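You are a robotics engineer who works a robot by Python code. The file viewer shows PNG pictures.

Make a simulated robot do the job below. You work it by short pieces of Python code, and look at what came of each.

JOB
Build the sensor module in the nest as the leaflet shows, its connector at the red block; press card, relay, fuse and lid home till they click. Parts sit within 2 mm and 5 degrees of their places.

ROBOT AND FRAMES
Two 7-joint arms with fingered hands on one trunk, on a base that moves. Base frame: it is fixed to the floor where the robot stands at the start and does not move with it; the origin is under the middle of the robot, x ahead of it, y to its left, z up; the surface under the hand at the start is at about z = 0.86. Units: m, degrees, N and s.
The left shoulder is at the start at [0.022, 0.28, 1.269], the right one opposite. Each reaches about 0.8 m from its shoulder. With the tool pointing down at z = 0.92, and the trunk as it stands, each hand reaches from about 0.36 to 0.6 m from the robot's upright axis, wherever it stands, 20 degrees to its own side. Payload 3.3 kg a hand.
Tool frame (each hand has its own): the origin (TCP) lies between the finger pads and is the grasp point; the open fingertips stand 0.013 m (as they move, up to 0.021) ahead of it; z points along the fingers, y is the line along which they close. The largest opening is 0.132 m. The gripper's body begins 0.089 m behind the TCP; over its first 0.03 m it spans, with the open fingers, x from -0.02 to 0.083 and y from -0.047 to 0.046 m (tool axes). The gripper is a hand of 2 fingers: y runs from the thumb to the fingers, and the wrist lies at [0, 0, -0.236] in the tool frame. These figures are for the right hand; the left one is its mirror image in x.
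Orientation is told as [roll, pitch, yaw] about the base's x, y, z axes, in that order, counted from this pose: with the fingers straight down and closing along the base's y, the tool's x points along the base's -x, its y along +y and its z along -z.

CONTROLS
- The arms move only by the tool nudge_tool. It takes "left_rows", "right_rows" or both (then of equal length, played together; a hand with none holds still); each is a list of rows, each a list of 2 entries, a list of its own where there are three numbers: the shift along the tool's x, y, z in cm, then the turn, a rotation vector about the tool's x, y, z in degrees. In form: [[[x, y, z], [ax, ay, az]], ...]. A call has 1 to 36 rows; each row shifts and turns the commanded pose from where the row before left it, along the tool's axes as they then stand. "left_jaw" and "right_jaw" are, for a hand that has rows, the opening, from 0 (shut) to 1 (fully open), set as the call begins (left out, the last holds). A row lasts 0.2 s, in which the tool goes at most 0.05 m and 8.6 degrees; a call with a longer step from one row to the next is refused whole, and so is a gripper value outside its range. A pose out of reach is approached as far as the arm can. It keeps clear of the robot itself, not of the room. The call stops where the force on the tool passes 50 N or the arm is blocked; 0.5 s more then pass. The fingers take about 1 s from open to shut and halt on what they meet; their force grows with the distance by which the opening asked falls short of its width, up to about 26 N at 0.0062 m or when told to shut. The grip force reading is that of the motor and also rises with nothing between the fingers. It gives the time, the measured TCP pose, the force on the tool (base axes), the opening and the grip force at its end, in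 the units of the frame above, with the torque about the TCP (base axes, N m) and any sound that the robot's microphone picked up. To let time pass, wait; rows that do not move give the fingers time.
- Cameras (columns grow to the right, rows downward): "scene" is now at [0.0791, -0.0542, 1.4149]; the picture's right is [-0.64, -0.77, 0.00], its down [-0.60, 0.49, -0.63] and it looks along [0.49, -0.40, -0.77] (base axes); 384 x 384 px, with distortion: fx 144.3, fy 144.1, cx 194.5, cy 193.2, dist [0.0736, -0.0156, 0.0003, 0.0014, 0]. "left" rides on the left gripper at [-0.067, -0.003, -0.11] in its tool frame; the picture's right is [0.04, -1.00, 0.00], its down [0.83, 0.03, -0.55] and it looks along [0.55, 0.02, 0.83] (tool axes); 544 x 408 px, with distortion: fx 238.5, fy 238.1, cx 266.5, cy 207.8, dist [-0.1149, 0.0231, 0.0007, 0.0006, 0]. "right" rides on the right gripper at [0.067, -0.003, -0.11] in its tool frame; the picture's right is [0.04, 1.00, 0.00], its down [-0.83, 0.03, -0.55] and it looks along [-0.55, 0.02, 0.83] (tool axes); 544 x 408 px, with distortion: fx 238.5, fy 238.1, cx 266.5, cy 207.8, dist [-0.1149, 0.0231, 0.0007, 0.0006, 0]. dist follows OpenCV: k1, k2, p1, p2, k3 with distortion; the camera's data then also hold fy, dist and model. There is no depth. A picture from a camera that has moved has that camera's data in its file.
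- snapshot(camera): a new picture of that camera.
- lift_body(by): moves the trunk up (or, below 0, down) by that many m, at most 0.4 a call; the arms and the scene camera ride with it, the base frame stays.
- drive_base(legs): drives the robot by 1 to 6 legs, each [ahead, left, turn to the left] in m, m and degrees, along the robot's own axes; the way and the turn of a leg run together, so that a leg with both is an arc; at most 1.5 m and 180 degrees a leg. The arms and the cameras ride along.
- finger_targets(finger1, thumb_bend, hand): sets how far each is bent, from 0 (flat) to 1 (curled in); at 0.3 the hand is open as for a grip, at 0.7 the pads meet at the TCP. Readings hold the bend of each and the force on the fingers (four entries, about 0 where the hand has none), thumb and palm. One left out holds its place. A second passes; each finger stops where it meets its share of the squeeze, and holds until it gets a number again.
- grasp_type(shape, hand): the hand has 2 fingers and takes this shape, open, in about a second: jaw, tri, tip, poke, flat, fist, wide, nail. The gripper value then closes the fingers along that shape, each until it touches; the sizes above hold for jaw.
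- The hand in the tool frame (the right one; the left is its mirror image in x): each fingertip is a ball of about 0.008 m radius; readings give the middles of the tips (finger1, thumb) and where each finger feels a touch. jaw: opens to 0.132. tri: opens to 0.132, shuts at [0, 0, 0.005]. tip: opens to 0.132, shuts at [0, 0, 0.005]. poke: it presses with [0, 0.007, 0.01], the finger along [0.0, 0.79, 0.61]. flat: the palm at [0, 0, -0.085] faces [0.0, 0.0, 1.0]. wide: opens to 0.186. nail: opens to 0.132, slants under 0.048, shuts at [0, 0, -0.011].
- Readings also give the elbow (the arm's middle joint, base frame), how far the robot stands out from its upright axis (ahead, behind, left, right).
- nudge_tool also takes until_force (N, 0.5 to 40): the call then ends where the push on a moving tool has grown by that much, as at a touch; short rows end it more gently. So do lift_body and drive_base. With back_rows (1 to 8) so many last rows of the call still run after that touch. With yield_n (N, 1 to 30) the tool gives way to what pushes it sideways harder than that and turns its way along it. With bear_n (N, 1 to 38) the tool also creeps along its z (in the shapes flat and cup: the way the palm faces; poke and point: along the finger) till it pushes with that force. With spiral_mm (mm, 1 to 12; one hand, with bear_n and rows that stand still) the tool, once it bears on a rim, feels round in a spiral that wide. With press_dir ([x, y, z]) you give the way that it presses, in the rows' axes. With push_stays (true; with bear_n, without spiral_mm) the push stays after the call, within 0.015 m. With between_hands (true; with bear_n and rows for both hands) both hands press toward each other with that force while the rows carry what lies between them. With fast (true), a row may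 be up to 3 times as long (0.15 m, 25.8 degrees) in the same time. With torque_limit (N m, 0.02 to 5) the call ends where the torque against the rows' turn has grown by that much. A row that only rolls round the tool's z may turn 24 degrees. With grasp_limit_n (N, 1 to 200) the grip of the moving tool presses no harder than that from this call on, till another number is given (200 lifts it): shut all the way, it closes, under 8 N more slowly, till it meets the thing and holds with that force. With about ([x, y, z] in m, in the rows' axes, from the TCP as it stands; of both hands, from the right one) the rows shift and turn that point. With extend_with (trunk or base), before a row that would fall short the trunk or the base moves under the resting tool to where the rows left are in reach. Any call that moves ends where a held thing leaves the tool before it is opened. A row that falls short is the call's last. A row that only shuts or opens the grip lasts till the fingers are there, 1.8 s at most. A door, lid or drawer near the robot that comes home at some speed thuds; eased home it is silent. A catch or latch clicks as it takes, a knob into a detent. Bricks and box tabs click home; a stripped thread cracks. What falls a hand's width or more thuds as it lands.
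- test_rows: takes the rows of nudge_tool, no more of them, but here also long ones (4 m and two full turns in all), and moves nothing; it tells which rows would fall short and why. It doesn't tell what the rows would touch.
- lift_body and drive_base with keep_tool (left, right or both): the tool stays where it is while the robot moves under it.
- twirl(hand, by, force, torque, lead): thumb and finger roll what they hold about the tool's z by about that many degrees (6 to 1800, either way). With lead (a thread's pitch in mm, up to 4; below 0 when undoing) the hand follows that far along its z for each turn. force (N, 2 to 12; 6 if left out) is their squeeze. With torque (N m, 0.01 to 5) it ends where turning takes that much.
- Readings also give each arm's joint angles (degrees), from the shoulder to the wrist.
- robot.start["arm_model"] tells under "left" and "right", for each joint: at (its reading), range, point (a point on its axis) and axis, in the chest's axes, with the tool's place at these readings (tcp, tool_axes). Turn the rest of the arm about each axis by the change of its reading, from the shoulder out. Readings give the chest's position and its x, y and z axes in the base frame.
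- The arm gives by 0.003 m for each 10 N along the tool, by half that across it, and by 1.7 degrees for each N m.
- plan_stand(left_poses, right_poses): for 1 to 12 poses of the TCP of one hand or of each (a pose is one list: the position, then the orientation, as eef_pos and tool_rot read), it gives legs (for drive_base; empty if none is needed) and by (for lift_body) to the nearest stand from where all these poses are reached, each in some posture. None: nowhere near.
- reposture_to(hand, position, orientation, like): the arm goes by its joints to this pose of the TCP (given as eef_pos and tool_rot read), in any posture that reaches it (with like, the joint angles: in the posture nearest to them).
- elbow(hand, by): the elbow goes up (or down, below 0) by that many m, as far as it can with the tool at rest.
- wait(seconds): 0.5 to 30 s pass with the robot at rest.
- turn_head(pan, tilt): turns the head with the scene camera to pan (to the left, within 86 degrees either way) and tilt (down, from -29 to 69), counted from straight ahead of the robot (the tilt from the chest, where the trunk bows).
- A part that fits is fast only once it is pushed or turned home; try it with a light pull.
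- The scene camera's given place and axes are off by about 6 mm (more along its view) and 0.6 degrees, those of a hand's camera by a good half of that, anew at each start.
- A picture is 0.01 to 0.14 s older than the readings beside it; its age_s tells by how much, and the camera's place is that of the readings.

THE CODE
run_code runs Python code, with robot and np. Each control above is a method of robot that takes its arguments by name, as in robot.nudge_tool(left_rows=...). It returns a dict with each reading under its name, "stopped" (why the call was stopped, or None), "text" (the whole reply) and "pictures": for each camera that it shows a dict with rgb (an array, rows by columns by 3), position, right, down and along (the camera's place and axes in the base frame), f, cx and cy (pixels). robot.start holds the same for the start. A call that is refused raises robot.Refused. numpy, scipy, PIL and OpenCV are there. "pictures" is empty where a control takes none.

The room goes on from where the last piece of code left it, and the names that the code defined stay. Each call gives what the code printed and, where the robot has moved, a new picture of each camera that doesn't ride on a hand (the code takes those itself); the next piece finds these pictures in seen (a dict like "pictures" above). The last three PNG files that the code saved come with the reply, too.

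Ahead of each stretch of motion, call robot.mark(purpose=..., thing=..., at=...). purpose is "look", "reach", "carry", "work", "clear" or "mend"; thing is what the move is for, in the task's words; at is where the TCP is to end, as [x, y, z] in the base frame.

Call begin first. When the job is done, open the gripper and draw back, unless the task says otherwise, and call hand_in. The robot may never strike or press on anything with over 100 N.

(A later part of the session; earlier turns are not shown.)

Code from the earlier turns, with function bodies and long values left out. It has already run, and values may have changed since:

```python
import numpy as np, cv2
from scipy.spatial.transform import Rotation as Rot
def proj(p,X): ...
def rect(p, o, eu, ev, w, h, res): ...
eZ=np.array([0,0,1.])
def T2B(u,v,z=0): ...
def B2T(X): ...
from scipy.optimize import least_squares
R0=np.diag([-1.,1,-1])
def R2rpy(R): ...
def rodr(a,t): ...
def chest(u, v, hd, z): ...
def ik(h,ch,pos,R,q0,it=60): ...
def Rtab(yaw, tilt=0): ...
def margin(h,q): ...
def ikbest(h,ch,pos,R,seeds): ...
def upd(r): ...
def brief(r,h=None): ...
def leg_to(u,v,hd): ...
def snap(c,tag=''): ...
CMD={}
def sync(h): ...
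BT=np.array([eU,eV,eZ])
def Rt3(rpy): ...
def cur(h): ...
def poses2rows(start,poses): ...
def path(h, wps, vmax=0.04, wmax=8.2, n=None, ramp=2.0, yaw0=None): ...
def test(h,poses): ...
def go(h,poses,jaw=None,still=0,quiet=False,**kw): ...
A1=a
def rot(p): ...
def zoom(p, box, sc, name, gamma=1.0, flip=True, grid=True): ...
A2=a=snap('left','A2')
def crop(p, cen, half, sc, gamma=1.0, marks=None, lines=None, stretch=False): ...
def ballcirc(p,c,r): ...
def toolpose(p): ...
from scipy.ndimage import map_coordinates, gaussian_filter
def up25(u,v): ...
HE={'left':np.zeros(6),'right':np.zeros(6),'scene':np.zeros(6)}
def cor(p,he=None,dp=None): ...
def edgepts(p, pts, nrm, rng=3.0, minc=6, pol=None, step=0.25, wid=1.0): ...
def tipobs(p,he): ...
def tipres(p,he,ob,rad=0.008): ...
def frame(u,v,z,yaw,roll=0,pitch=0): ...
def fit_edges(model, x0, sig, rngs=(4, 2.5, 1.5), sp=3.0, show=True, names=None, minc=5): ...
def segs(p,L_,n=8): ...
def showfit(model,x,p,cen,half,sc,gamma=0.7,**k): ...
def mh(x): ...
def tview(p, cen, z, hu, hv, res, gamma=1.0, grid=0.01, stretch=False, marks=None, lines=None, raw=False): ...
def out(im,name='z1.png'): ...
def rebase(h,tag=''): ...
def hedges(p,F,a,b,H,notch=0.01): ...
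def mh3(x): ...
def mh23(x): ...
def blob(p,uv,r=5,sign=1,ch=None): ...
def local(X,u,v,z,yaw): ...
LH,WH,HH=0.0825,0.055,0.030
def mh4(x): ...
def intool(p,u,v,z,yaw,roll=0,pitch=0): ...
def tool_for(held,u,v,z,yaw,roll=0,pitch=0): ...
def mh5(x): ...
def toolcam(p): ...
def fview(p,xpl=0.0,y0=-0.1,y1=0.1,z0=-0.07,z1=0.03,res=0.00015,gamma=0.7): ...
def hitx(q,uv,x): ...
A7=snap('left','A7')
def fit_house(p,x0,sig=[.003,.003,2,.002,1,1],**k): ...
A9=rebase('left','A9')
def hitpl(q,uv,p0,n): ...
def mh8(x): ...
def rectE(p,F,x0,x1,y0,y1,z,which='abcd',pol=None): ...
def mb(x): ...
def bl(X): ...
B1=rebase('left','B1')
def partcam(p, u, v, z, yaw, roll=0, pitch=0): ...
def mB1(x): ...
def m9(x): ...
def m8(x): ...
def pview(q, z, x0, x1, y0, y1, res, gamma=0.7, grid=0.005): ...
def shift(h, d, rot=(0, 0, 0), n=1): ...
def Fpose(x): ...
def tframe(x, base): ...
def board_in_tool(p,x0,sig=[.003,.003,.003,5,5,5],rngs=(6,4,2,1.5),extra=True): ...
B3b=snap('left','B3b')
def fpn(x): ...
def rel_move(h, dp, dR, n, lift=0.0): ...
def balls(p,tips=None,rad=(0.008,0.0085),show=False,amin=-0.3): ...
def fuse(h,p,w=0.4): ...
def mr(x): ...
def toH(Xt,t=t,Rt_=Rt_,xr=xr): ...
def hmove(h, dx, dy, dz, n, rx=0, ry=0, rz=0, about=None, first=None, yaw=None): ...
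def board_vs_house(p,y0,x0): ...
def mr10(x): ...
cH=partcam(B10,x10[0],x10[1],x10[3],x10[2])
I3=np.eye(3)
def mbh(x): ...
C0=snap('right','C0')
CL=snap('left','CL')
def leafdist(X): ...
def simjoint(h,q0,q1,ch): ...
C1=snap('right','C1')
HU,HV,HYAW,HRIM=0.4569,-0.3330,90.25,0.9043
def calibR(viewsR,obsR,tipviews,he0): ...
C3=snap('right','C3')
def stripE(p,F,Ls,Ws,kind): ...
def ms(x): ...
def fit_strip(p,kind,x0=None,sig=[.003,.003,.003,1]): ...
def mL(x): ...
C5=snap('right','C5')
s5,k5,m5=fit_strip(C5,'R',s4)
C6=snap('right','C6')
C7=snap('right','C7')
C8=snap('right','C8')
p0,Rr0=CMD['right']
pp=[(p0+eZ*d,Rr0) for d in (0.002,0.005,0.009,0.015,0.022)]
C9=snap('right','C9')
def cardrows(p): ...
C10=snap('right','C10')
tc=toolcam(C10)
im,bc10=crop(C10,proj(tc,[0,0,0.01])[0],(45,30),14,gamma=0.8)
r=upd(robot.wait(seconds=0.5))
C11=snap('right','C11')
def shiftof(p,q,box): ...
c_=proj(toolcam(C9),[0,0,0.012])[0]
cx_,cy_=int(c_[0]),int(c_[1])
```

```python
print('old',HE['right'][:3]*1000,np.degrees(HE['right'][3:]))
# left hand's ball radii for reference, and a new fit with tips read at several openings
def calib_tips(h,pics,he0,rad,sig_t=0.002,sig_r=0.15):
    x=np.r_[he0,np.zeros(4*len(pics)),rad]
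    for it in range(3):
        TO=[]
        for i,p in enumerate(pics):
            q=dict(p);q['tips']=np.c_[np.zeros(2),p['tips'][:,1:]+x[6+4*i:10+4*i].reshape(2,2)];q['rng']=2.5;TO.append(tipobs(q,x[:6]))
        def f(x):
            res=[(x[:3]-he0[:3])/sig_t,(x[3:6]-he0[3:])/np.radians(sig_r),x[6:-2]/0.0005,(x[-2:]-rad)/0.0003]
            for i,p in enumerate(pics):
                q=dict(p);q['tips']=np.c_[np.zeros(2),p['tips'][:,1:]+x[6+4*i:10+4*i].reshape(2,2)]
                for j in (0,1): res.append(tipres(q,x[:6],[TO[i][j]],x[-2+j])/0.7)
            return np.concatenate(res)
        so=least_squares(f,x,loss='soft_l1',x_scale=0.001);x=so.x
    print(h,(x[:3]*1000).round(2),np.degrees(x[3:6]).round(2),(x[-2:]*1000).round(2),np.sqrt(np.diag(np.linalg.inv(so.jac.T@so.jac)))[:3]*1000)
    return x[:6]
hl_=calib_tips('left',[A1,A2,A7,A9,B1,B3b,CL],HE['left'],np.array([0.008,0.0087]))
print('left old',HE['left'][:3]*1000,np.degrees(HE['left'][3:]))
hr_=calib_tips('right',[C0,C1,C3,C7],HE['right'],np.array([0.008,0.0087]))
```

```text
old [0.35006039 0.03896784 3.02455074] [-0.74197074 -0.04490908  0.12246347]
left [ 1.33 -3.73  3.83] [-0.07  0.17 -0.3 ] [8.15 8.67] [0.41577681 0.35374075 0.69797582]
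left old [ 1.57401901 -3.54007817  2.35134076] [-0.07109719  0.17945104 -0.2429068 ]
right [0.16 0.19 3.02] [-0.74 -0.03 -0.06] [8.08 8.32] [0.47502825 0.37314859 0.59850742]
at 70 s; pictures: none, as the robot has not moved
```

```python
HE['right']=hr_
baseR=np.array([[0,1,0],[1,0,0],[0,0,-1.]])
CW,CHt,CT_=0.0238,0.020,0.002
def prof(p,X0,X1,n=121,w=(-3,-2,-1,0,1,2,3)):
    tc=toolcam(p);uv=proj(tc,np.linspace(X0,X1,n));im=p['rgb'].astype(float)
    return uv,np.stack([np.mean([map_coordinates(im[...,k],[uv[:,1],uv[:,0]+d],order=3) for d in w],0) for k in range(3)],1)
import matplotlib;matplotlib.use('Agg');import matplotlib.pyplot as plt
fig,ax=plt.subplots(2,2,figsize=(14,9))
for a_,y in zip(ax[0],(0.0085,-0.008)):
    uv,c=prof(C11,[0,y,-0.005],[0,y,0.035])
    for k,cl in enumerate('rgb'): a_.plot(uv[:,1],c[:,k],cl)
    a_.grid();a_.set_xticks(np.arange(168,197,2))
for a_,row in zip(ax[1],(176,180.5)):
    xs_=np.arange(238,296,0.25)
    for k,cl in enumerate('rgb'): a_.plot(xs_,np.mean([map_coordinates(C11['rgb'][...,k].astype(float),[np.full_like(xs_,row+d),xs_],order=3) for d in (-.7,0,.7)],0),cl)
    a_.grid();a_.set_xticks(np.arange(238,296,3))
plt.tight_layout();plt.savefig('z1.png');plt.close()
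tc=toolcam(C11)
for x in (0.0005,0.0014,0.0023): print('top far edge at x',x,hitx(tc,[(266.5,190.4)],x)*1000)
```

```text
Traceback (most recent call last):
  File "code76", line 8, in <module>
    import matplotlib;matplotlib.use('Agg');import matplotlib.pyplot as plt
    ^^^^^^^^^^^^^^^^^
ModuleNotFoundError: No module named 'matplotlib'
at 70 s; pictures: none, as the robot has not moved
```

```python
def plot(xs_,c,W=700,H=420,step=2):
    im=np.full((H,W,3),255,np.uint8);x0,x1=xs_.min(),xs_.max();lo,hi=c.min()-5,c.max()+5
    for t in np.arange(np.ceil(x0/step)*step,x1,step):
        u=int((t-x0)/(x1-x0)*(W-1));cv2.line(im,(u,0),(u,H),(220,220,220),1);cv2.putText(im,'%d'%t,(u-10,H-4),0,0.35,(0,0,0),1)
    for k,cl in enumerate([(255,0,0),(0,160,0),(0,0,255)]):
        pts=np.c_[(xs_-x0)/(x1-x0)*(W-1),(hi-c[:,k])/(hi-lo)*(H-15)].round().astype(np.int32);cv2.polylines(im,[pts],False,cl,1,cv2.LINE_AA)
    return im
r1_=[];r2_=[]
for y in (0.0085,-0.008):
    uv,c=prof(C11,[0,y,-0.005],[0,y,0.035]);r1_.append(plot(uv[:,1],c))
for row in (176,180.5):
    xs_=np.arange(238,296,0.25)
    c=np.stack([np.mean([map_coordinates(C11['rgb'][...,k].astype(float),[np.full_like(xs_,row+d),xs_],order=3) for d in (-.7,0,.7)],0) for k in range(3)],1);r2_.append(plot(xs_,c,step=3))
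out(np.vstack([np.hstack(r1_),np.hstack(r2_)]))
tc=toolcam(C11)
for x in (0.0005,0.0014,0.0023): print('top far edge at x',x,hitx(tc,[(266.5,190.4)],x)*1000)
```

```text
top far edge at x 0.0005 [[ 0.5        -0.26797416  4.54620841]]
top far edge at x 0.0014 [[ 1.4        -0.30535031  2.99309053]]
top far edge at x 0.0023 [[ 2.3        -0.34272646  1.43997265]]
at 70 s; pictures: z1.png
```

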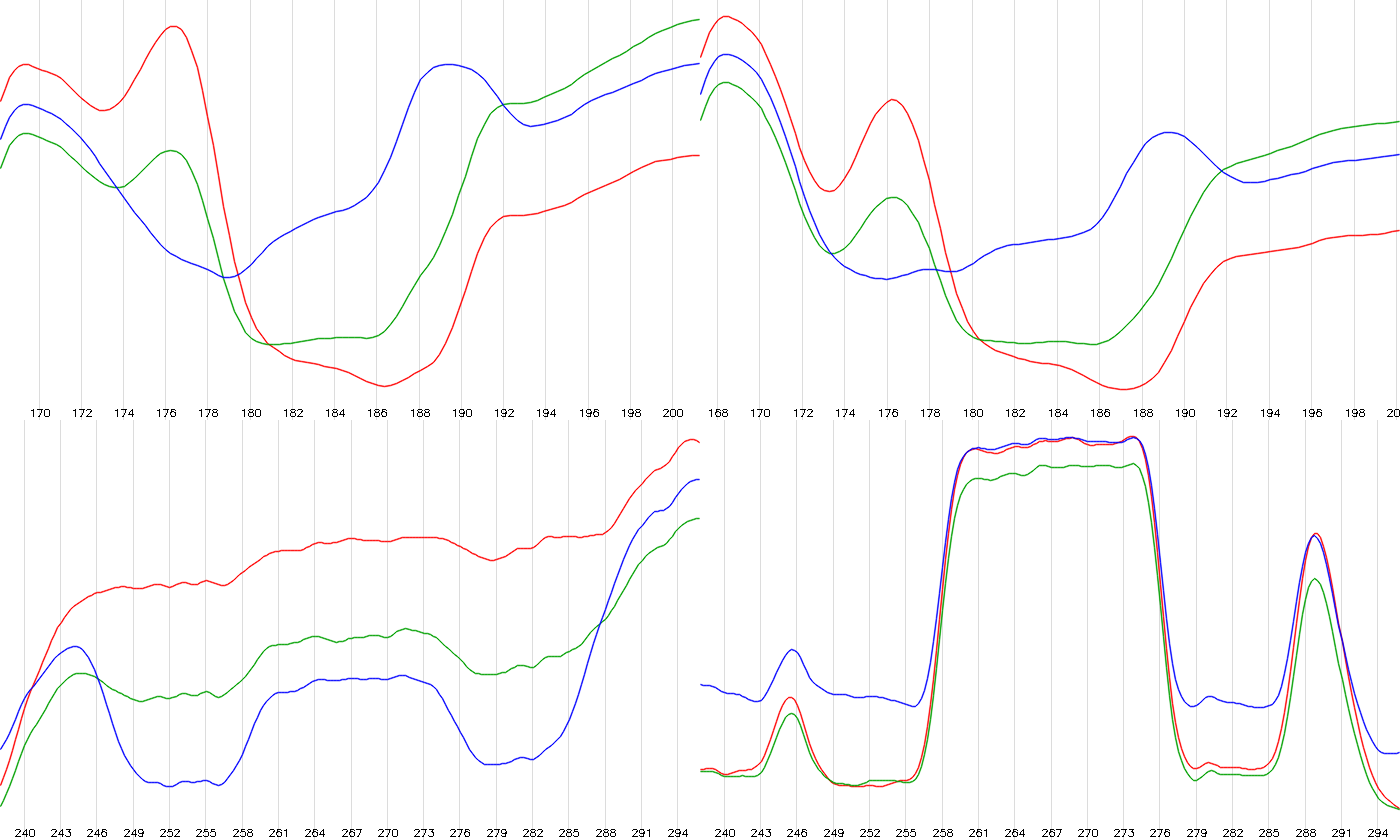

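```python
def card_pose(p,rows,xfar=0.0014,H=0.020,t=0.0019,cols=(247.6,286.6)):
    tc=toolcam(p)
    def f(x):
        F,_=tframe([x[0],x[1],x[2],x[3],0,0],baseR)
        uv=proj(tc,F([[0,-t/2,H],[0,t/2,H],[0,t/2,0],[CW/2,t/2,0.006],[-CW/2,t/2,0.006]]))
        c=F([0,-t/2,H-0.0017])
        return np.r_[(uv[:3,1]-rows)/0.3,(uv[3:,0]-np.array(cols)[::-1])/0.5,(c[0]-xfar)/0.0004]
    so=least_squares(f,[0,0,0.023,0],x_scale=[.001,.001,.001,1]);F,R=tframe([*so.x,0,0],baseR)
    print('bottom centre',(so.x[:3]*1000).round(1),'pitch',so.x[3].round(1),'top',(F([0,0,H])*1000).round(1),so.fun.round(1));return so.x
for H in (0.019,0.020,0.021): yc=card_pose(C11,[190.1,187.0,174.4],H=H)
yc=card_pose(C11,[190.1,187.0,174.4])
# the same card while it stood upright in its pocket
tc=toolcam(C5);F5=frame(*s5);t_,R_=toolpose(C5)
print('upright, rows of top edges',proj(tc,[R_.T@(F5([0.0602,y,z])-t_) for y,z in((-0.00095,0.0208),(0.00095,0.0208),(0.00095,0.0068),(0.00095,0.0008))]))
uv,c=prof(C5,[0,0.0085,-0.005],[0,0.0085,0.035]);a1=plot(uv[:,1],c);uv,c=prof(C8,[0,0.0085,-0.005],[0,0.0085,0.035]);a2=plot(uv[:,1],c)
r2_=[]
for p in (C5,C8,C11):
    uv,c=prof(p,[0,0.0,-0.005],[0,0.0,0.035]);r2_.append(plot(uv[:,1],c))
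out(np.vstack([np.hstack([a1,a2]),np.hstack(r2_[:2]),np.hstack([r2_[2],r2_[2]*0])]))
```

```text
bottom centre [ 0.2  0.1 22.6] pitch -5.9 top [2.2 0.1 3.7] [ 0.1 -0.4  0.   1.8 -1.8 -0.9]
bottom centre [-0.2  0.1 23.4] pitch -7.0 top [2.3 0.1 3.6] [ 0.2 -0.4  0.   1.6 -1.5 -0.7]
bottom centre [-0.6  0.1 24.2] pitch -7.9 top [2.3 0.1 3.4] [ 0.2 -0.4  0.   1.3 -1.3 -0.6]
bottom centre [-0.2  0.1 23.4] pitch -7.0 top [2.3 0.1 3.6] [ 0.2 -0.4  0.   1.6 -1.5 -0.7]
upright, rows of top edges [[267.07823506 190.98022129]
 [267.22853907 187.95518499]
 [267.21712532 176.21438159]
 [267.21287768 171.76693251]]
at 70 s; pictures: z1.png
```

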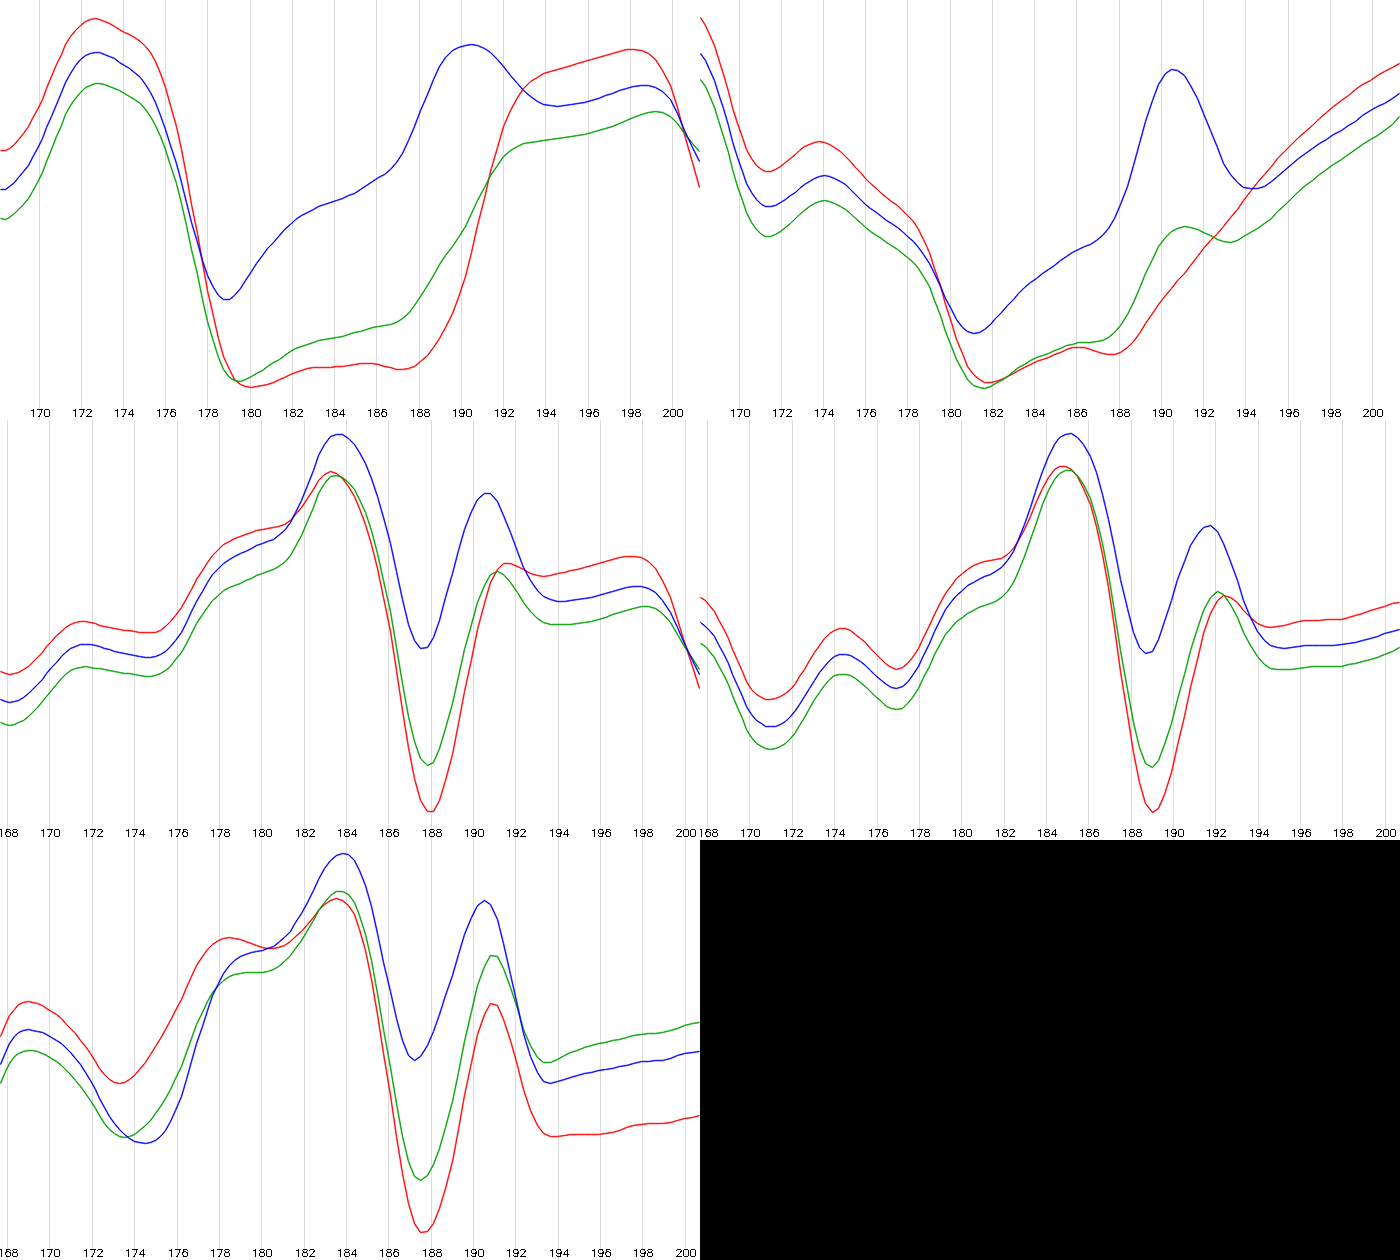

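```python
def heldof(x,base=None):
    F,R=tframe(x,baseR if base is None else base);return (np.array(x[:3],float),R)
def tool_for_H(held,xyz,rx=0,ry=0,rz=0,H=None):
    # tool pose that puts the held part's origin at xyz in the housing's frame
    u,v,z,yaw=H if H is not None else (HU,HV,HRIM,HYAW)
    Rh=BT.T@rodr([0,0,1],np.radians(yaw));Ro=Rh@Rot.from_euler('xyz',[rx,ry,rz],degrees=True).as_matrix();R=Ro@held[1].T
    t=T2B(u,v,z)+Rh@np.array(xyz)-R@held[0]
    return np.r_[B2T(t),Rot.from_matrix(BT@R@R0.T).as_euler('xyz',degrees=True)]
ycard=np.array([0.0,0.0001,0.0233,-6.5,0,0])
# yaw of the card in the hand, from the two touch points and the top edge
tc=toolcam(C11);e_=hitpl(tc,[(266.6+14,190.42),(266.6-14,190.37)],np.array([0,0,0.0036]),np.array([0,0,1.]));print(e_*1000);d_=e_[0]-e_[1];ycard[5]=np.degrees(np.arctan2(d_[0],d_[1]));print(ycard)
heldC=heldof(ycard)
SLOT=np.array([-0.0127,-0.0146,-0.0164])
w2=tool_for_H(heldC,SLOT+[0,0,0.0065],0,9,0);w1=tool_for_H(heldC,SLOT+[-0.002,0,0.030],0,9,0);print(w1,w2)
c=cur('right');w0=np.r_[c[0],c[1]+0.05,0.945,w1[3:]*0.4]
pp=path('right',[w0,w1,w2],vmax=0.022,wmax=4,yaw0=0);test('right',pp)
for t,R in pp: print((B2T(t+R@heldC[0])).round(4))
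```

```text
[[ 1.35887283  7.28921763  3.6       ]
 [ 0.75773044 -7.76455387  3.6       ]]
[ 0.          0.0001      0.0233     -6.5         0.          2.28677785]
[ 0.47418228 -0.34410182  0.94078128 -9.30402225  6.05473733 -3.04202572] [ 0.47417355 -0.34210184  0.91728128 -9.30402225  6.05473733 -3.04202572]
11 every row is in reach
right fingertips at the last pose, as now bent (base frame): [[0.371, -0.441, 0.909], [0.36, -0.476, 0.915]]
[ 0.4665 -0.4894  0.8931]
[ 0.4663 -0.4786  0.9037]
[ 0.4659 -0.4627  0.916 ]
[ 0.4656 -0.4439  0.9218]
[ 0.466  -0.424   0.9217]
[ 0.4671 -0.4041  0.9215]
[ 0.4686 -0.3841  0.921 ]
[ 0.4702 -0.3642  0.9202]
[ 0.4716 -0.3468  0.9148]
[ 0.4716 -0.3457  0.8995]
[ 0.4716 -0.3456  0.8944]
at 70 s; pictures: scene
```

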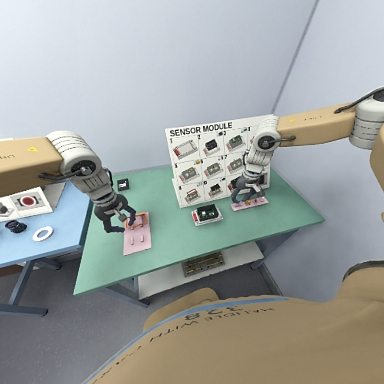

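```python
pp=path('right',[w0,w1,w2],vmax=0.018,wmax=4,yaw0=0,ramp=2.5)
r=go('right',pp,still=1);print(r['right_fingertips'],r['right_finger forces'])
D1=snap('right','D1');fuse('right',D1)
print(cardrows(D1),shiftof(C11,D1,(cx_-9,cy_-6,cx_+9,cy_+6)))
tc=toolcam(D1);im,bd1=crop(D1,proj(cor(D1),T2B(HU,HV,0.895))[0],(90,62),7.5,gamma=0.6);out(im)
im,bd1b=crop(D1,proj(tc,[0,0,0.022])[0],(45,30),14,gamma=0.55);out(im,'z2.png')
```

```text
t=73.5 stop=None
 right T[ 0.4745 -0.3431  0.9173] rpy[-9.1  5.9 -3. ] F[ 0.  -0.1 -0.6] M[ 0.03  0.03 -0.03] w=0.0205 g=3.2 q=[ 100.   11. -124.   73.  -72.   20.   69.]
  right_touch: [[0.0025, 0.013, 0.0051], [0.0006, -0.012, 0.0054]]
  right joints allow a turn about the tool's z of: [110.0, -250.0]
  cmd [ 0.4742 -0.3421  0.9173 -9.304   6.0547 -3.042 ]
[[0.0, 0.0184, 0.0051], [0.001, -0.0187, 0.0054]] [2.1, 0.0, 0.0, 0.1, 2.3, 0.0]
  act [0.4744, -0.3427, 0.9176, -9.2142, 5.9559, -3.0395] diff [0.3, -0.6, 0.3, 0.1, -0.1, 0.0]
[[189.28, 177.36, 174.97], [190.73, 178.46, 175.81]] [ 0.03 -0.02]
at 74 s; pictures: scene, z1.png, z2.png
```

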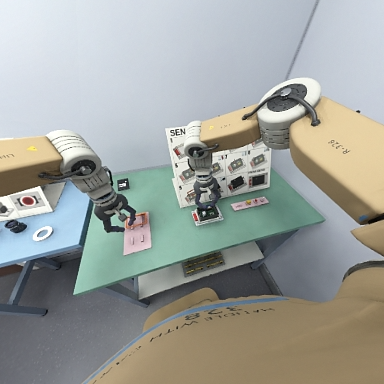

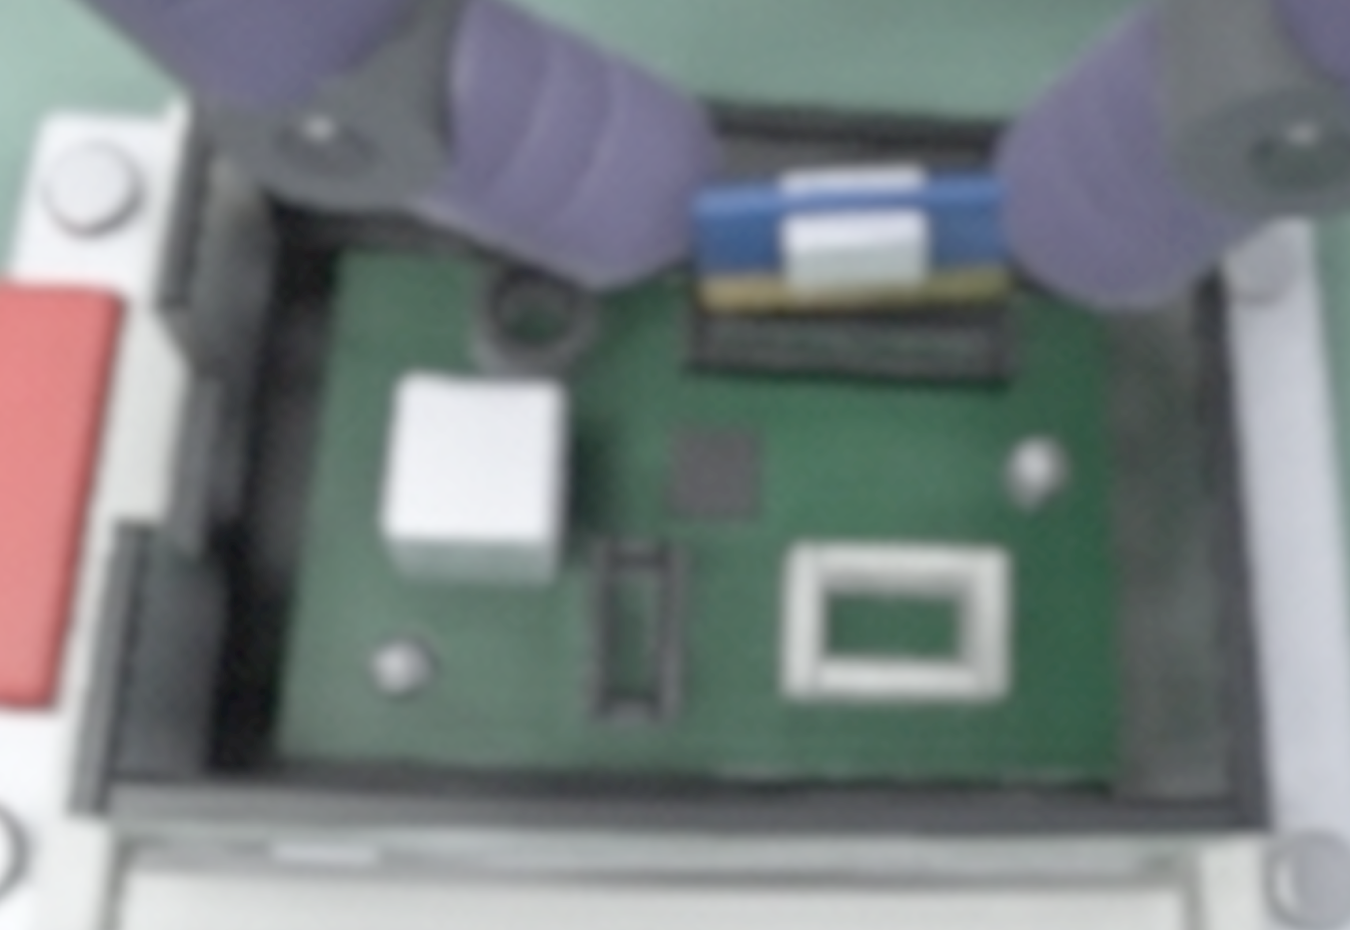

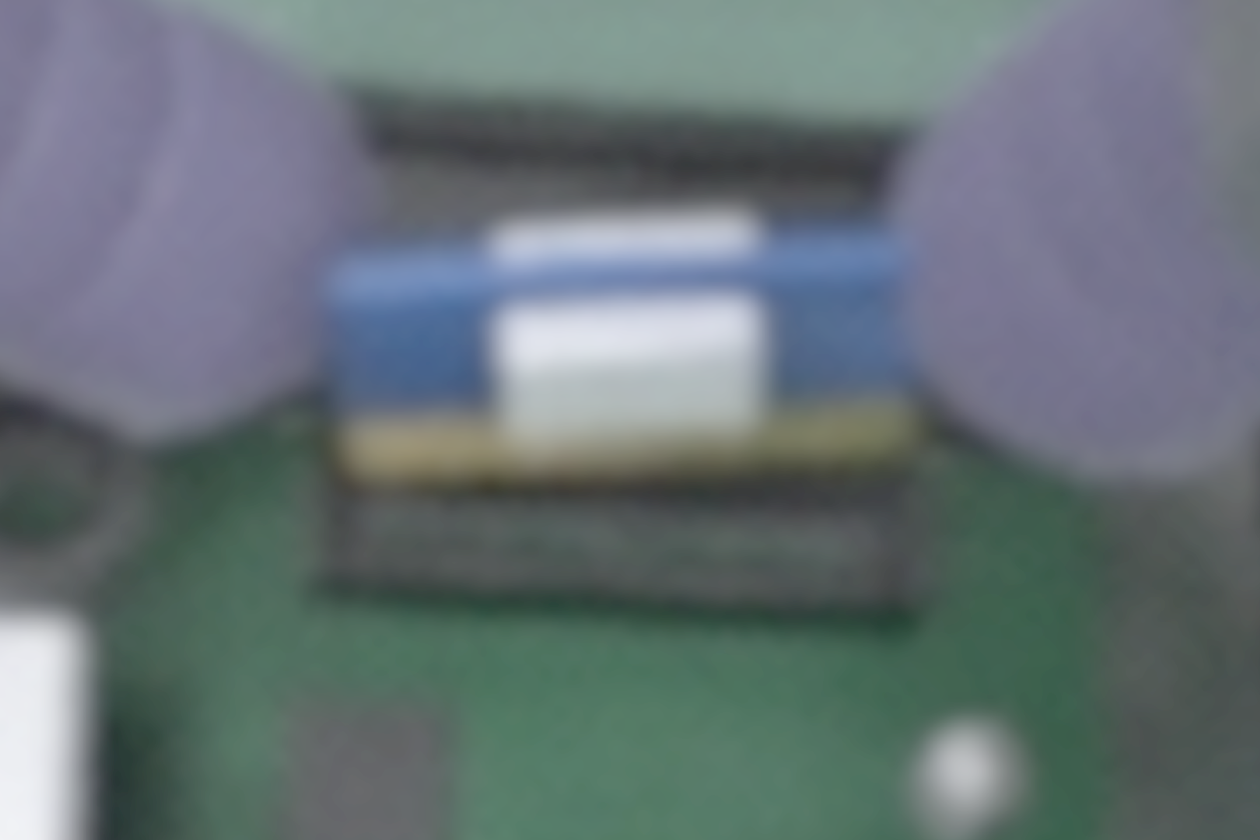

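```python
BO=np.array([-0.003,0.0,-0.0223])
def modE(p,F,use):
    a,b=LH/2,WH/2;B_=lambda X:F(np.array(X)+BO);E=[]
    if 'n' in use:E+=[(p,F([0.018,b,0]),F([-a,b,0]))]
    if 'N' in use:E+=[(p,F([a,b,0]),F([-a,b,0]))]
    if 'l' in use:E+=[(p,F([a,b,0]),F([a,0.009,0])),(p,F([a,-0.009,0]),F([a,-0.02,0]))]
    if 'r' in use:E+=[(p,F([-a,b,0]),F([-a,-0.005,0]))]
    if 'f' in use:E+=[(p,F([-0.002,-b,0]),F([-0.018,-b,0]))]
    if 'b' in use:E+=rectE(p,B_,0.0139,0.0261,-0.0052,0.0072,0.017,'ab')+rectE(p,B_,0.0139,0.0261,-0.0052,0.0072,0.017,'d')
    if 's' in use:E+=rectE(p,B_,-0.0228,-0.0056,0.0036,0.0154,0.0062,'abd')
    if 'e' in use:E+=[(p,B_([0.034,0.016,0]),B_([0.034,-0.02,0]))]
    return E
def fit_mod(p,use='nlrfbse',x0=None,rngs=(4,2.5,1.5),sig=[.003,.003,.003,1,.15,.15],show=True):
    m=lambda x:modE(p,frame(*x),use)
    x=fit_edges(m,[HU,HV,HRIM,HYAW,0,0] if x0 is None else x0,sig,rngs=rngs,names='u v z yaw roll pitch'.split(),minc=3,show=show)
    return x,partcam(p,*x),m
def tool_in_H(p,x):
    t,R=toolpose(p);Ro=BT.T@Rot.from_euler('xyz',[x[4],x[5],x[3]],degrees=True).as_matrix();return Ro.T@(t-T2B(*x[:3])),Ro.T@R
xm,kD,mm=fit_mod(D1);fit_mod(D1,'nlrf');fit_mod(D1,'bse')
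def card_fit(p,y0,touch=None):
    tc=toolcam(p);t=0.0019;H=0.02
    def m(x):
        F,_=tframe(x,baseR);a=CW/2
        return [(tc,F([a-.001,-t/2,H]),F([0.0065,-t/2,H])),(tc,F([-a+.001,-t/2,H]),F([-0.0065,-t/2,H])),(tc,F([a,t/2,0]),F([-a,t/2,0])),
                (tc,F([a,t/2,0]),F([a,t/2,0.010])),(tc,F([-a,t/2,0]),F([-a,t/2,0.008])),(tc,F([0.005,0.003,0.009]),F([0.005,0.003,0.017])),(tc,F([-0.005,0.003,0.009]),F([-0.005,0.003,0.017]))]
    x=fit_edges(m,y0,[.001,.001,.0003,3,1.0,4],rngs=(2.5,1.5),sp=1.5,names='x y z rx ry rz'.split(),minc=3);return x,m,tc
y0=ycard.copy();y0[5]=5
ycard,mc,tc=card_fit(D1,y0)
tH,RH=tool_in_H(D1,xm);F,R=tframe(ycard,baseR)
def rep(tH,RH,F,R,pts):
    for k,X in pts.items(): print('  ',k,((tH+RH@F(X))*1000).round(1))
    print('   angles in housing',Rot.from_matrix(RH@R).as_euler('xyz',degrees=True).round(1))
rep(tH,RH,F,R,{'BL':[CW/2,0,0],'BR':[-CW/2,0,0],'top':[0,0,0.02]})
print('far-face contacts in tool',F([CW/2,-0.001,0.0185])*1000,F([-CW/2,-0.001,0.0185])*1000)
print('tips',[((tH+RH@c_)*1000).round(1) for c_ in D1['tips']])
slotl=lambda z:[(np.array(A_)+BO,np.array(B_)+BO) for A_,B_ in [([0.005,-0.0178,z],[-0.0245,-0.0178,z]),([0.005,-0.0114,z],[-0.0245,-0.0114,z]),([0.005,-0.0178,z],[0.005,-0.0114,z]),([-0.0245,-0.0178,z],[-0.0245,-0.0114,z])]]
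out(crop(D1,proj(cor(D1),T2B(HU,HV,0.895))[0],(90,62),7.5,gamma=0.6,lines=segs(D1,[(e[1],e[2]) for e in mm(xm)])+segs(tc,[(e[1],e[2]) for e in mc(ycard)])+segs(kD,slotl(0.006)))[0])
out(pview(kD,-0.0164,-0.034,0.022,-0.026,0.002,0.00004,gamma=0.5,grid=0.002),'z2.png')
```

```text
fit u=0.4570(0.0000) v=-0.3347(0.0001) z=0.9022(0.0002) yaw=90.3188(0.1179) roll=0.1612(0.3144) pitch=-0.2502(0.3008) medres 0.12 n=142
fit u=0.4568(0.0001) v=-0.3338(0.0001) z=0.9041(0.0002) yaw=90.2927(0.1571) roll=1.1294(0.3999) pitch=0.0110(0.2993) medres 0.08 n=73
fit u=0.4567(0.0002) v=-0.3347(0.0001) z=0.9025(0.0004) yaw=90.0263(0.2398) roll=-0.0077(0.2989) pitch=-0.1707(0.2850) medres 0.11 n=61
fit x=0.0001(0.0003) y=0.0001(0.0002) z=0.0233(0.0005) rx=-7.1233(0.4179) ry=0.4140(0.8553) rz=5.0804(0.5907) medres 0.10 n=42
   BL [ -0.2 -14.5  -8.7]
   BR [-23.7 -15.6  -4.8]
   top [ -8.7 -14.7  13. ]
   angles in housing [-0.5  9.3  2.7]
far-face contacts in tool [ 2.48109438 11.99894474  4.87442235] [  0.37355417 -11.70693443   4.7024721 ]
tips [array([  8.9, -17.9,   8.1]), array([-27.6, -15.3,  13.9])]
at 74 s; pictures: z1.png, z2.png
```

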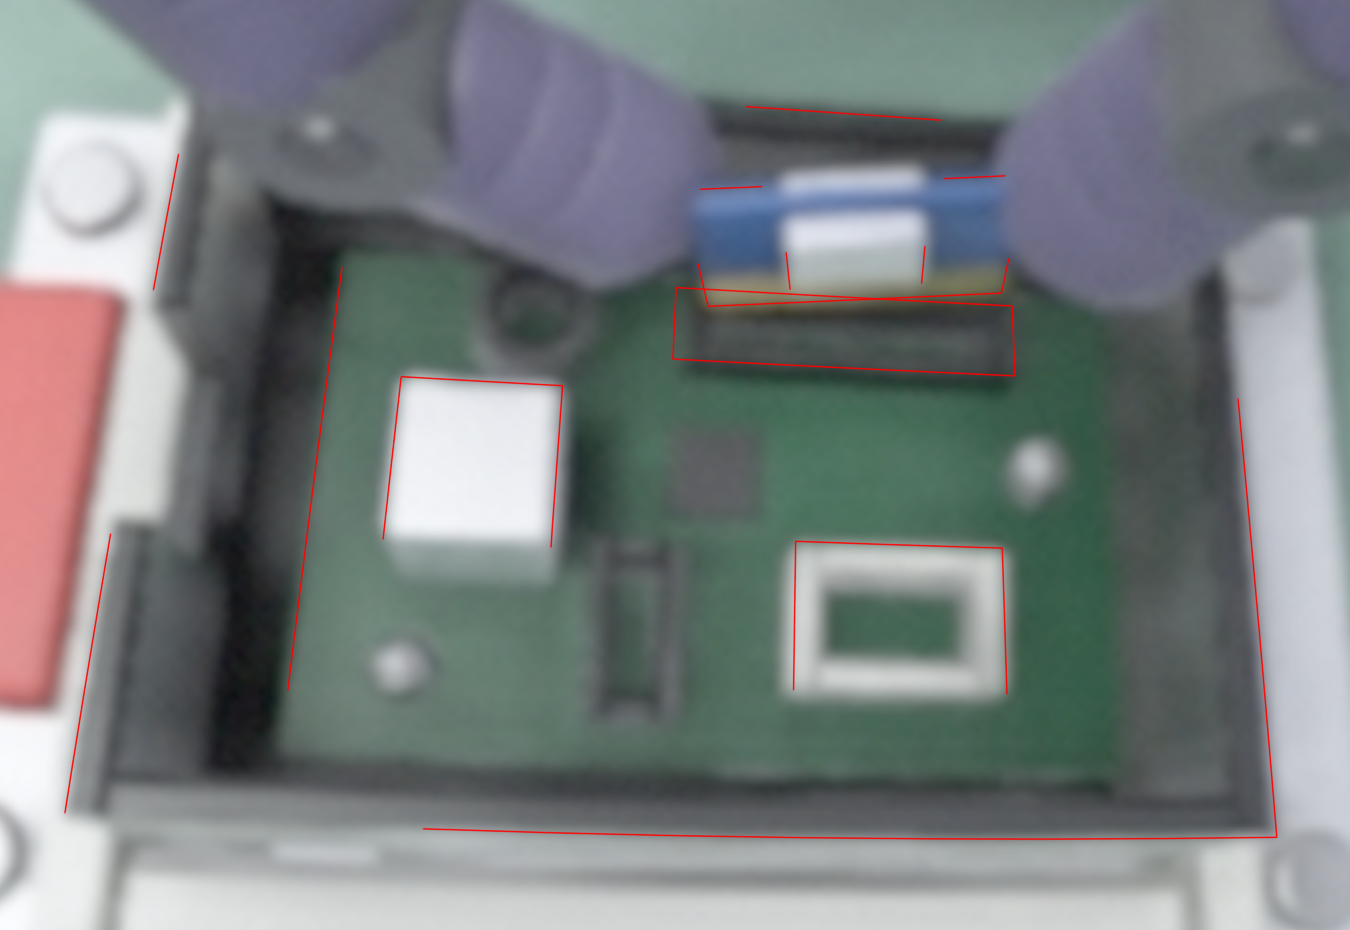

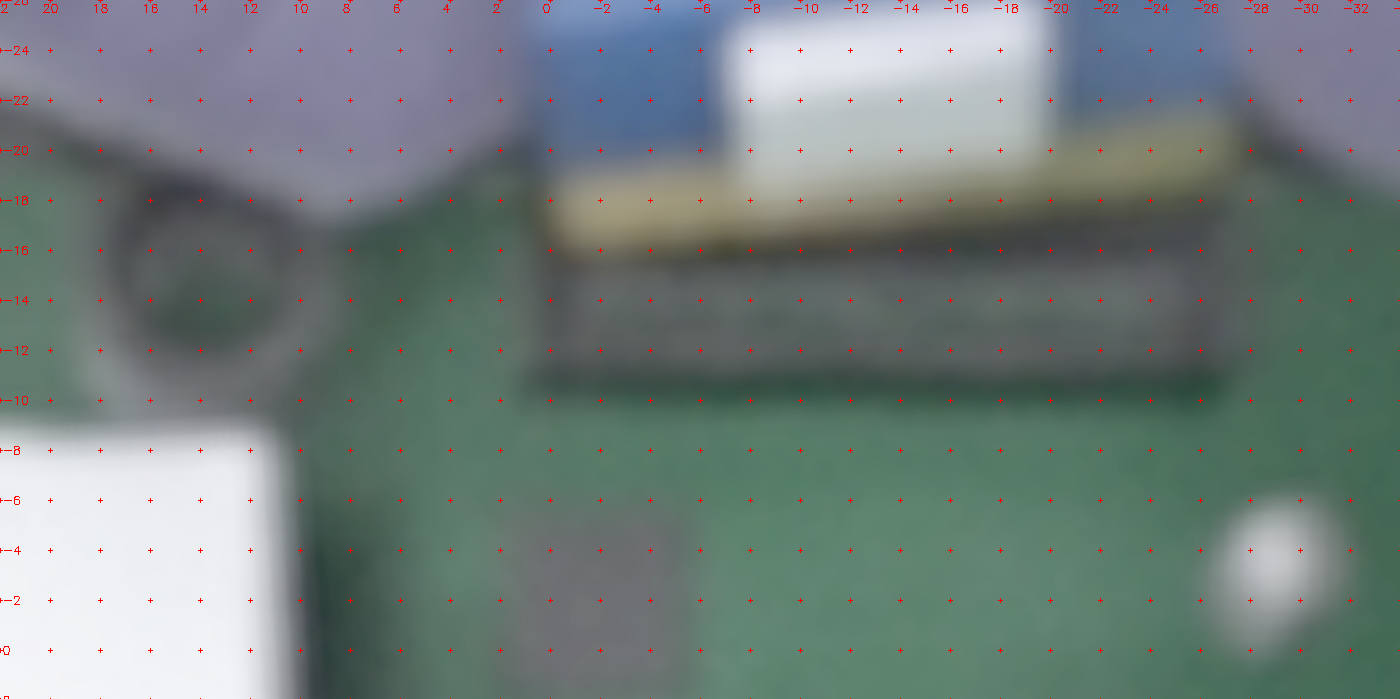

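```python
def lin(p,g=2.2):
    p['fl']=(255*(p['rgb'].astype(np.float32)/255)**g*1.5).astype(np.float32);return p
def fit_mod2(p,use='nlrfbse',x0=None,rngs=(3,2,1.5),sig=[.003,.003,.003,1,.15,.15,.0004,.0004,.0004,0.5],show=True):
    # also frees the board's offset in the housing and a residual bloom
    def m(x):
        F=frame(*x[:6]);Fb_,_=tframe([*(BO+x[6:9]),0,0,x[9]],I3);a,b=LH/2,WH/2;B_=lambda X:F(Fb_(X));E=[]
        if 'n' in use:E+=[(p,F([0.018,b,0]),F([-a,b,0]))]
        if 'l' in use:E+=[(p,F([a,b,0]),F([a,0.009,0])),(p,F([a,-0.009,0]),F([a,-0.02,0]))]
        if 'r' in use:E+=[(p,F([-a,b,0]),F([-a,-0.005,0]))]
        if 'f' in use:E+=[(p,F([-0.002,-b,0]),F([-0.018,-b,0]))]
        if 'b' in use:E+=rectE(p,B_,0.0141,0.0259,-0.005,0.007,0.017,'abd')
        if 's' in use:E+=rectE(p,B_,-0.0226,-0.0058,0.0038,0.0152,0.0062,'abd')
        if 'e' in use:E+=[(p,B_([0.034,0.016,0]),B_([0.034,-0.02,0]))]
        return E
    x=fit_edges(m,[HU,HV,HRIM,HYAW,0,0,0,0,0,0] if x0 is None else x0,sig,rngs=rngs,names='u v z yaw roll pitch bx by bz byaw'.split(),minc=1.5,show=show)
    return x,partcam(p,*x[:6]),m
for g in (1.0,1.6,2.2):
    lin(D1,g);print(g)
    for use in ('nlrf','bse','nlrfbse'): xm,kD,mm=fit_mod2(D1,use)
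    # size of the block and socket as seen
    def mz(x): 
        return rectE(kD,lambda X:np.array(X)+BO,x[0],x[1],x[2],x[3],0.017,'abd')+rectE(kD,lambda X:np.array(X)+BO,x[4],x[5],x[6],x[7],0.0062,'abd')+[(kD,BO+[x[8],0.016,0],BO+[x[8],-0.02,0])]
    fit_edges(mz,[0.014,0.026,-0.005,0.007,-0.0226,-0.0058,0.0038,0.0152,0.034],[.001]*9,rngs=(2.5,1.5),minc=1.5)
out(crop(D1,proj(cor(D1),T2B(HU,HV,0.895))[0],(90,62),7.5,gamma=1.0,lines=segs(D1,[(e[1],e[2]) for e in mm(xm)])+segs(kD,slotl(0.006)))[0])
```

```text
1.0
fit u=0.4568(0.0001) v=-0.3338(0.0001) z=0.9041(0.0002) yaw=90.2925(0.1571) roll=1.1287(0.4000) pitch=0.0110(0.2993) bx=0.0000(0.0008) by=0.0000(0.0008) bz=0.0000(0.0008) byaw=0.0000(1.0000) medres 0.08 n=73
fit u=0.4567(0.0008) v=-0.3347(0.0008) z=0.9034(0.0009) yaw=90.1086(0.9179) roll=-0.0182(0.3002) pitch=-0.0306(0.2388) bx=-0.0000(0.0008) by=0.0000(0.0008) bz=-0.0000(0.0008) byaw=-0.0349(0.8983) medres 0.10 n=55
fit u=0.4568(0.0001) v=-0.3338(0.0001) z=0.9041(0.0002) yaw=90.2884(0.1553) roll=1.0480(0.3988) pitch=0.0069(0.2368) bx=-0.0009(0.0001) by=-0.0001(0.0002) bz=-0.0008(0.0005) byaw=-0.0470(0.2851) medres 0.10 n=127
fit 0=0.0130(0.0001) 1=0.0250(0.0001) 2=-0.0048(0.0001) 3=0.0070(0.0020) 4=-0.0232(0.0001) 5=-0.0056(0.0001) 6=0.0039(0.0001) 7=0.0152(0.0020) 8=0.0330(0.0001) medres 0.10 n=59
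1.6
fit u=0.4567(0.0001) v=-0.3339(0.0001) z=0.9044(0.0002) yaw=90.2521(0.1588) roll=0.6298(0.4062) pitch=0.0060(0.2990) bx=0.0000(0.0008) by=0.0000(0.0008) bz=0.0000(0.0008) byaw=0.0000(1.0000) medres 0.09 n=73
fit u=0.4568(0.0008) v=-0.3346(0.0008) z=0.9023(0.0009) yaw=90.0472(0.9199) roll=0.0001(0.2988) pitch=0.1172(0.2523) bx=-0.0000(0.0008) by=0.0000(0.0008) bz=-0.0000(0.0008) byaw=-0.0502(0.9011) medres 0.11 n=58
fit u=0.4567(0.0001) v=-0.3339(0.0001) z=0.9044(0.0002) yaw=90.2377(0.1566) roll=0.5957(0.4015) pitch=0.1242(0.2542) bx=-0.0007(0.0001) by=-0.0002(0.0002) bz=-0.0021(0.0005) byaw=-0.1304(0.2833) medres 0.09 n=131
fit 0=0.0134(0.0001) 1=0.0250(0.0001) 2=-0.0046(0.0001) 3=0.0070(0.0020) 4=-0.0229(0.0001) 5=-0.0056(0.0001) 6=0.0041(0.0001) 7=0.0152(0.0020) 8=0.0330(0.0001) medres 0.09 n=58
2.2
fit u=0.4567(0.0001) v=-0.3340(0.0001) z=0.9046(0.0002) yaw=90.2282(0.1647) roll=0.2118(0.3475) pitch=0.0040(0.2989) bx=0.0000(0.0008) by=0.0000(0.0008) bz=0.0000(0.0008) byaw=0.0000(1.0000) medres 0.09 n=73
fit u=0.4569(0.0008) v=-0.3345(0.0008) z=0.9015(0.0010) yaw=90.0012(0.9242) roll=0.0094(0.2995) pitch=0.2378(0.3502) bx=-0.0000(0.0008) by=-0.0000(0.0008) bz=-0.0000(0.0008) byaw=-0.0613(0.9040) medres 0.13 n=57
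fit u=0.4567(0.0001) v=-0.3339(0.0001) z=0.9046(0.0002) yaw=90.1998(0.1627) roll=0.2188(0.3484) pitch=0.2914(0.3925) bx=-0.0006(0.0001) by=-0.0003(0.0002) bz=-0.0031(0.0006) byaw=-0.2208(0.2910) medres 0.11 n=129
fit 0=0.0136(0.0001) 1=0.0249(0.0001) 2=-0.0044(0.0001) 3=0.0070(0.0020) 4=-0.0226(0.0001) 5=-0.0056(0.0001) 6=0.0043(0.0001) 7=0.0152(0.0020) 8=0.0329(0.0001) medres 0.09 n=58
at 74 s; pictures: z1.png
```

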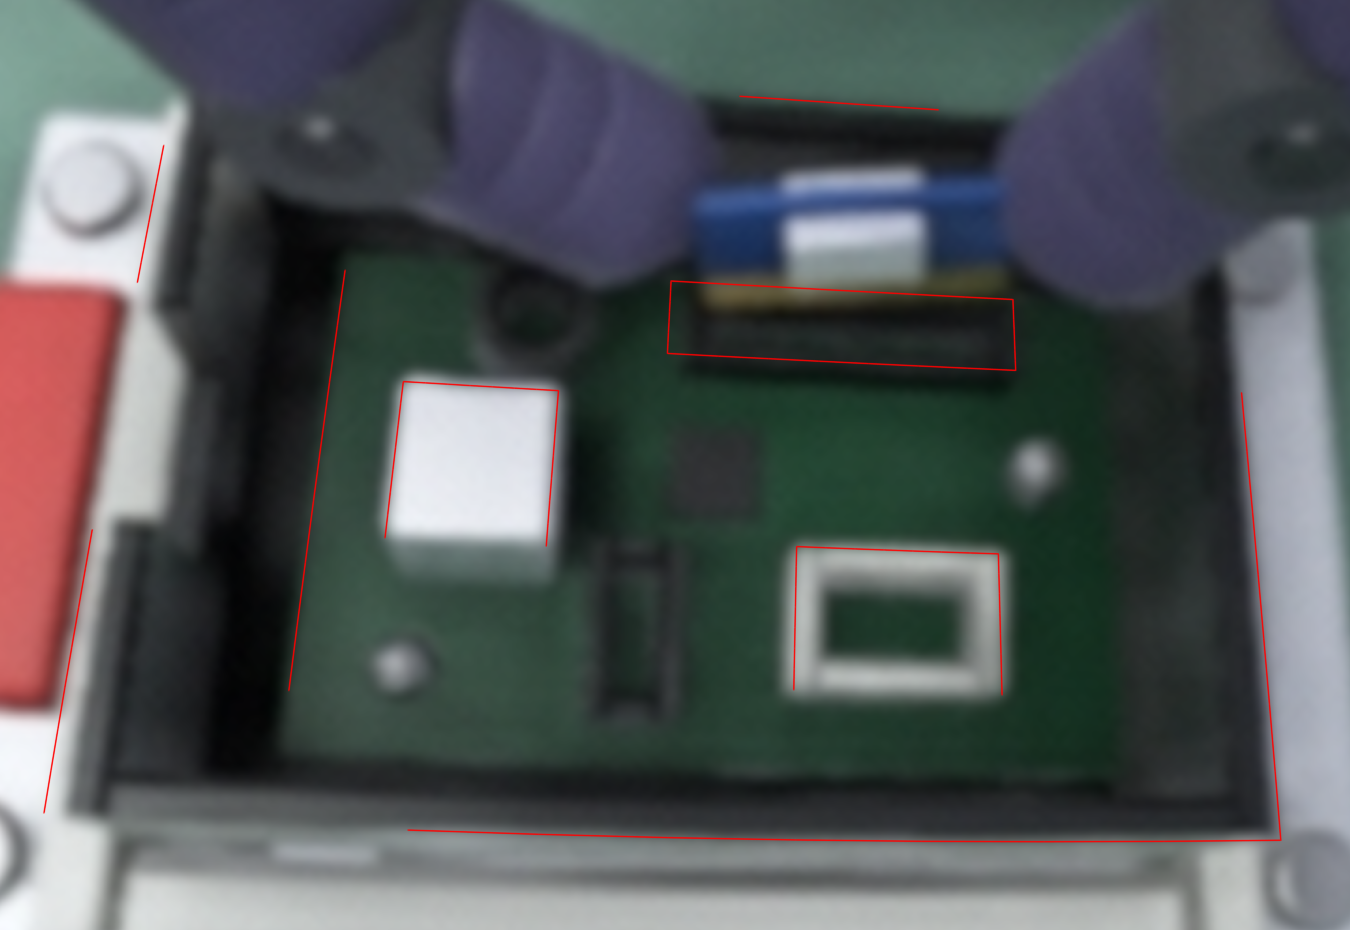

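```python
HE['right']=HE['right']+np.array([0,0.0001,-0.0014,0,0,0])
D1['fl']=D1['rgb'].astype(np.float32)
x0=[0.4568,-0.3347,0.9030,90.25,0,0,0,0,0,0]
for use in ('nlrf','bse','nlrfbse'): xm,kD,mm=fit_mod2(D1,use,x0=x0,rngs=(2.5,2,1.5))
y0=ycard.copy();y0[0]=0.0001;y0[2]=0.0232
ycard,mc,tc=card_fit(D1,y0)
tH,RH=tool_in_H(D1,xm);F,R=tframe(ycard,baseR)
rep(tH,RH,F,R,{'BL':[CW/2,0,0],'BR':[-CW/2,0,0],'top':[0,0,0.02]})
print('far-face contacts in tool',F([CW/2,-0.001,0.0185])*1000,F([-CW/2,-0.001,0.0185])*1000)
print('tips',[((tH+RH@c_)*1000).round(1) for c_ in D1['tips']])
out(crop(D1,proj(cor(D1),T2B(HU,HV,0.895))[0],(90,62),7.5,gamma=0.6,lines=segs(D1,[(e[1],e[2]) for e in mm(xm)])+segs(tc,[(e[1],e[2]) for e in mc(ycard)]))[0])
im=pview(kD,-0.0164,-0.032,0.006,-0.022,-0.006,0.00003,gamma=1,grid=0)if 0 else rect(kD,[0.006,-0.022,-0.0164],[-1,0,0],[0,1,0],0.038,0.016,0.00003)
im=np.clip((im.astype(float)-5)*5,0,255).astype(np.uint8).copy()
for y in range(-22,-5,2): cv2.putText(im,'%d'%y,(2,int((y+22)/0.03)+4),0,0.45,(255,0,0),1);cv2.line(im,(30,int((y+22)/0.03)),(50,int((y+22)/0.03)),(255,0,0),1)
for x in range(-32,7,2): cv2.putText(im,'%d'%x,(int((6-x)/0.03)-8,im.shape[0]-4),0,0.45,(255,0,0),1);cv2.line(im,(int((6-x)/0.03),im.shape[0]-40),(int((6-x)/0.03),im.shape[0]-20),(255,0,0),1)
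im2=rect(cH,[0.006,-0.022,-0.0164],[-1,0,0],[0,1,0],0.038,0.016,0.00003);im2=np.clip((im2.astype(float)-5)*4,0,255).astype(np.uint8)
out(np.vstack([im,im2]),'z2.png')
```

```text
fit u=0.4565(0.0001) v=-0.3345(0.0001) z=0.9036(0.0002) yaw=90.2810(0.1437) roll=-0.9272(0.4611) pitch=0.0150(0.3000) bx=0.0000(0.0008) by=0.0000(0.0008) bz=0.0000(0.0008) byaw=0.0000(1.0000) medres 0.11 n=82
fit u=0.4562(0.0008) v=-0.3345(0.0008) z=0.9046(0.0009) yaw=90.1089(0.9179) roll=-0.0169(0.3000) pitch=-0.0328(0.2392) bx=0.0000(0.0008) by=0.0000(0.0008) bz=0.0000(0.0008) byaw=-0.0342(0.8983) medres 0.10 n=55
fit u=0.4565(0.0001) v=-0.3345(0.0001) z=0.9036(0.0002) yaw=90.2777(0.1425) roll=-0.8909(0.4542) pitch=-0.0268(0.2382) bx=-0.0000(0.0001) by=0.0005(0.0002) bz=0.0010(0.0004) byaw=-0.3451(0.2742) medres 0.11 n=139
fit x=0.0004(0.0003) y=0.0001(0.0002) z=0.0229(0.0007) rx=-6.9002(0.4340) ry=0.4666(0.9220) rz=5.0485(0.6254) medres 0.11 n=41
   BL [ -0.3 -14.6 -10.1]
   BR [-23.8 -15.8  -6.3]
   top [ -8.9 -15.3  11.6]
   angles in housing [0.8 9.  2.9]
far-face contacts in tool [ 2.66235846 12.00722205  4.55831053] [  0.56803625 -11.69965984   4.36449197]
tips [array([  8.7, -18.5,   6.3]), array([-27.9, -16. ,  12.1])]
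at 74 s; pictures: z1.png, z2.png
```

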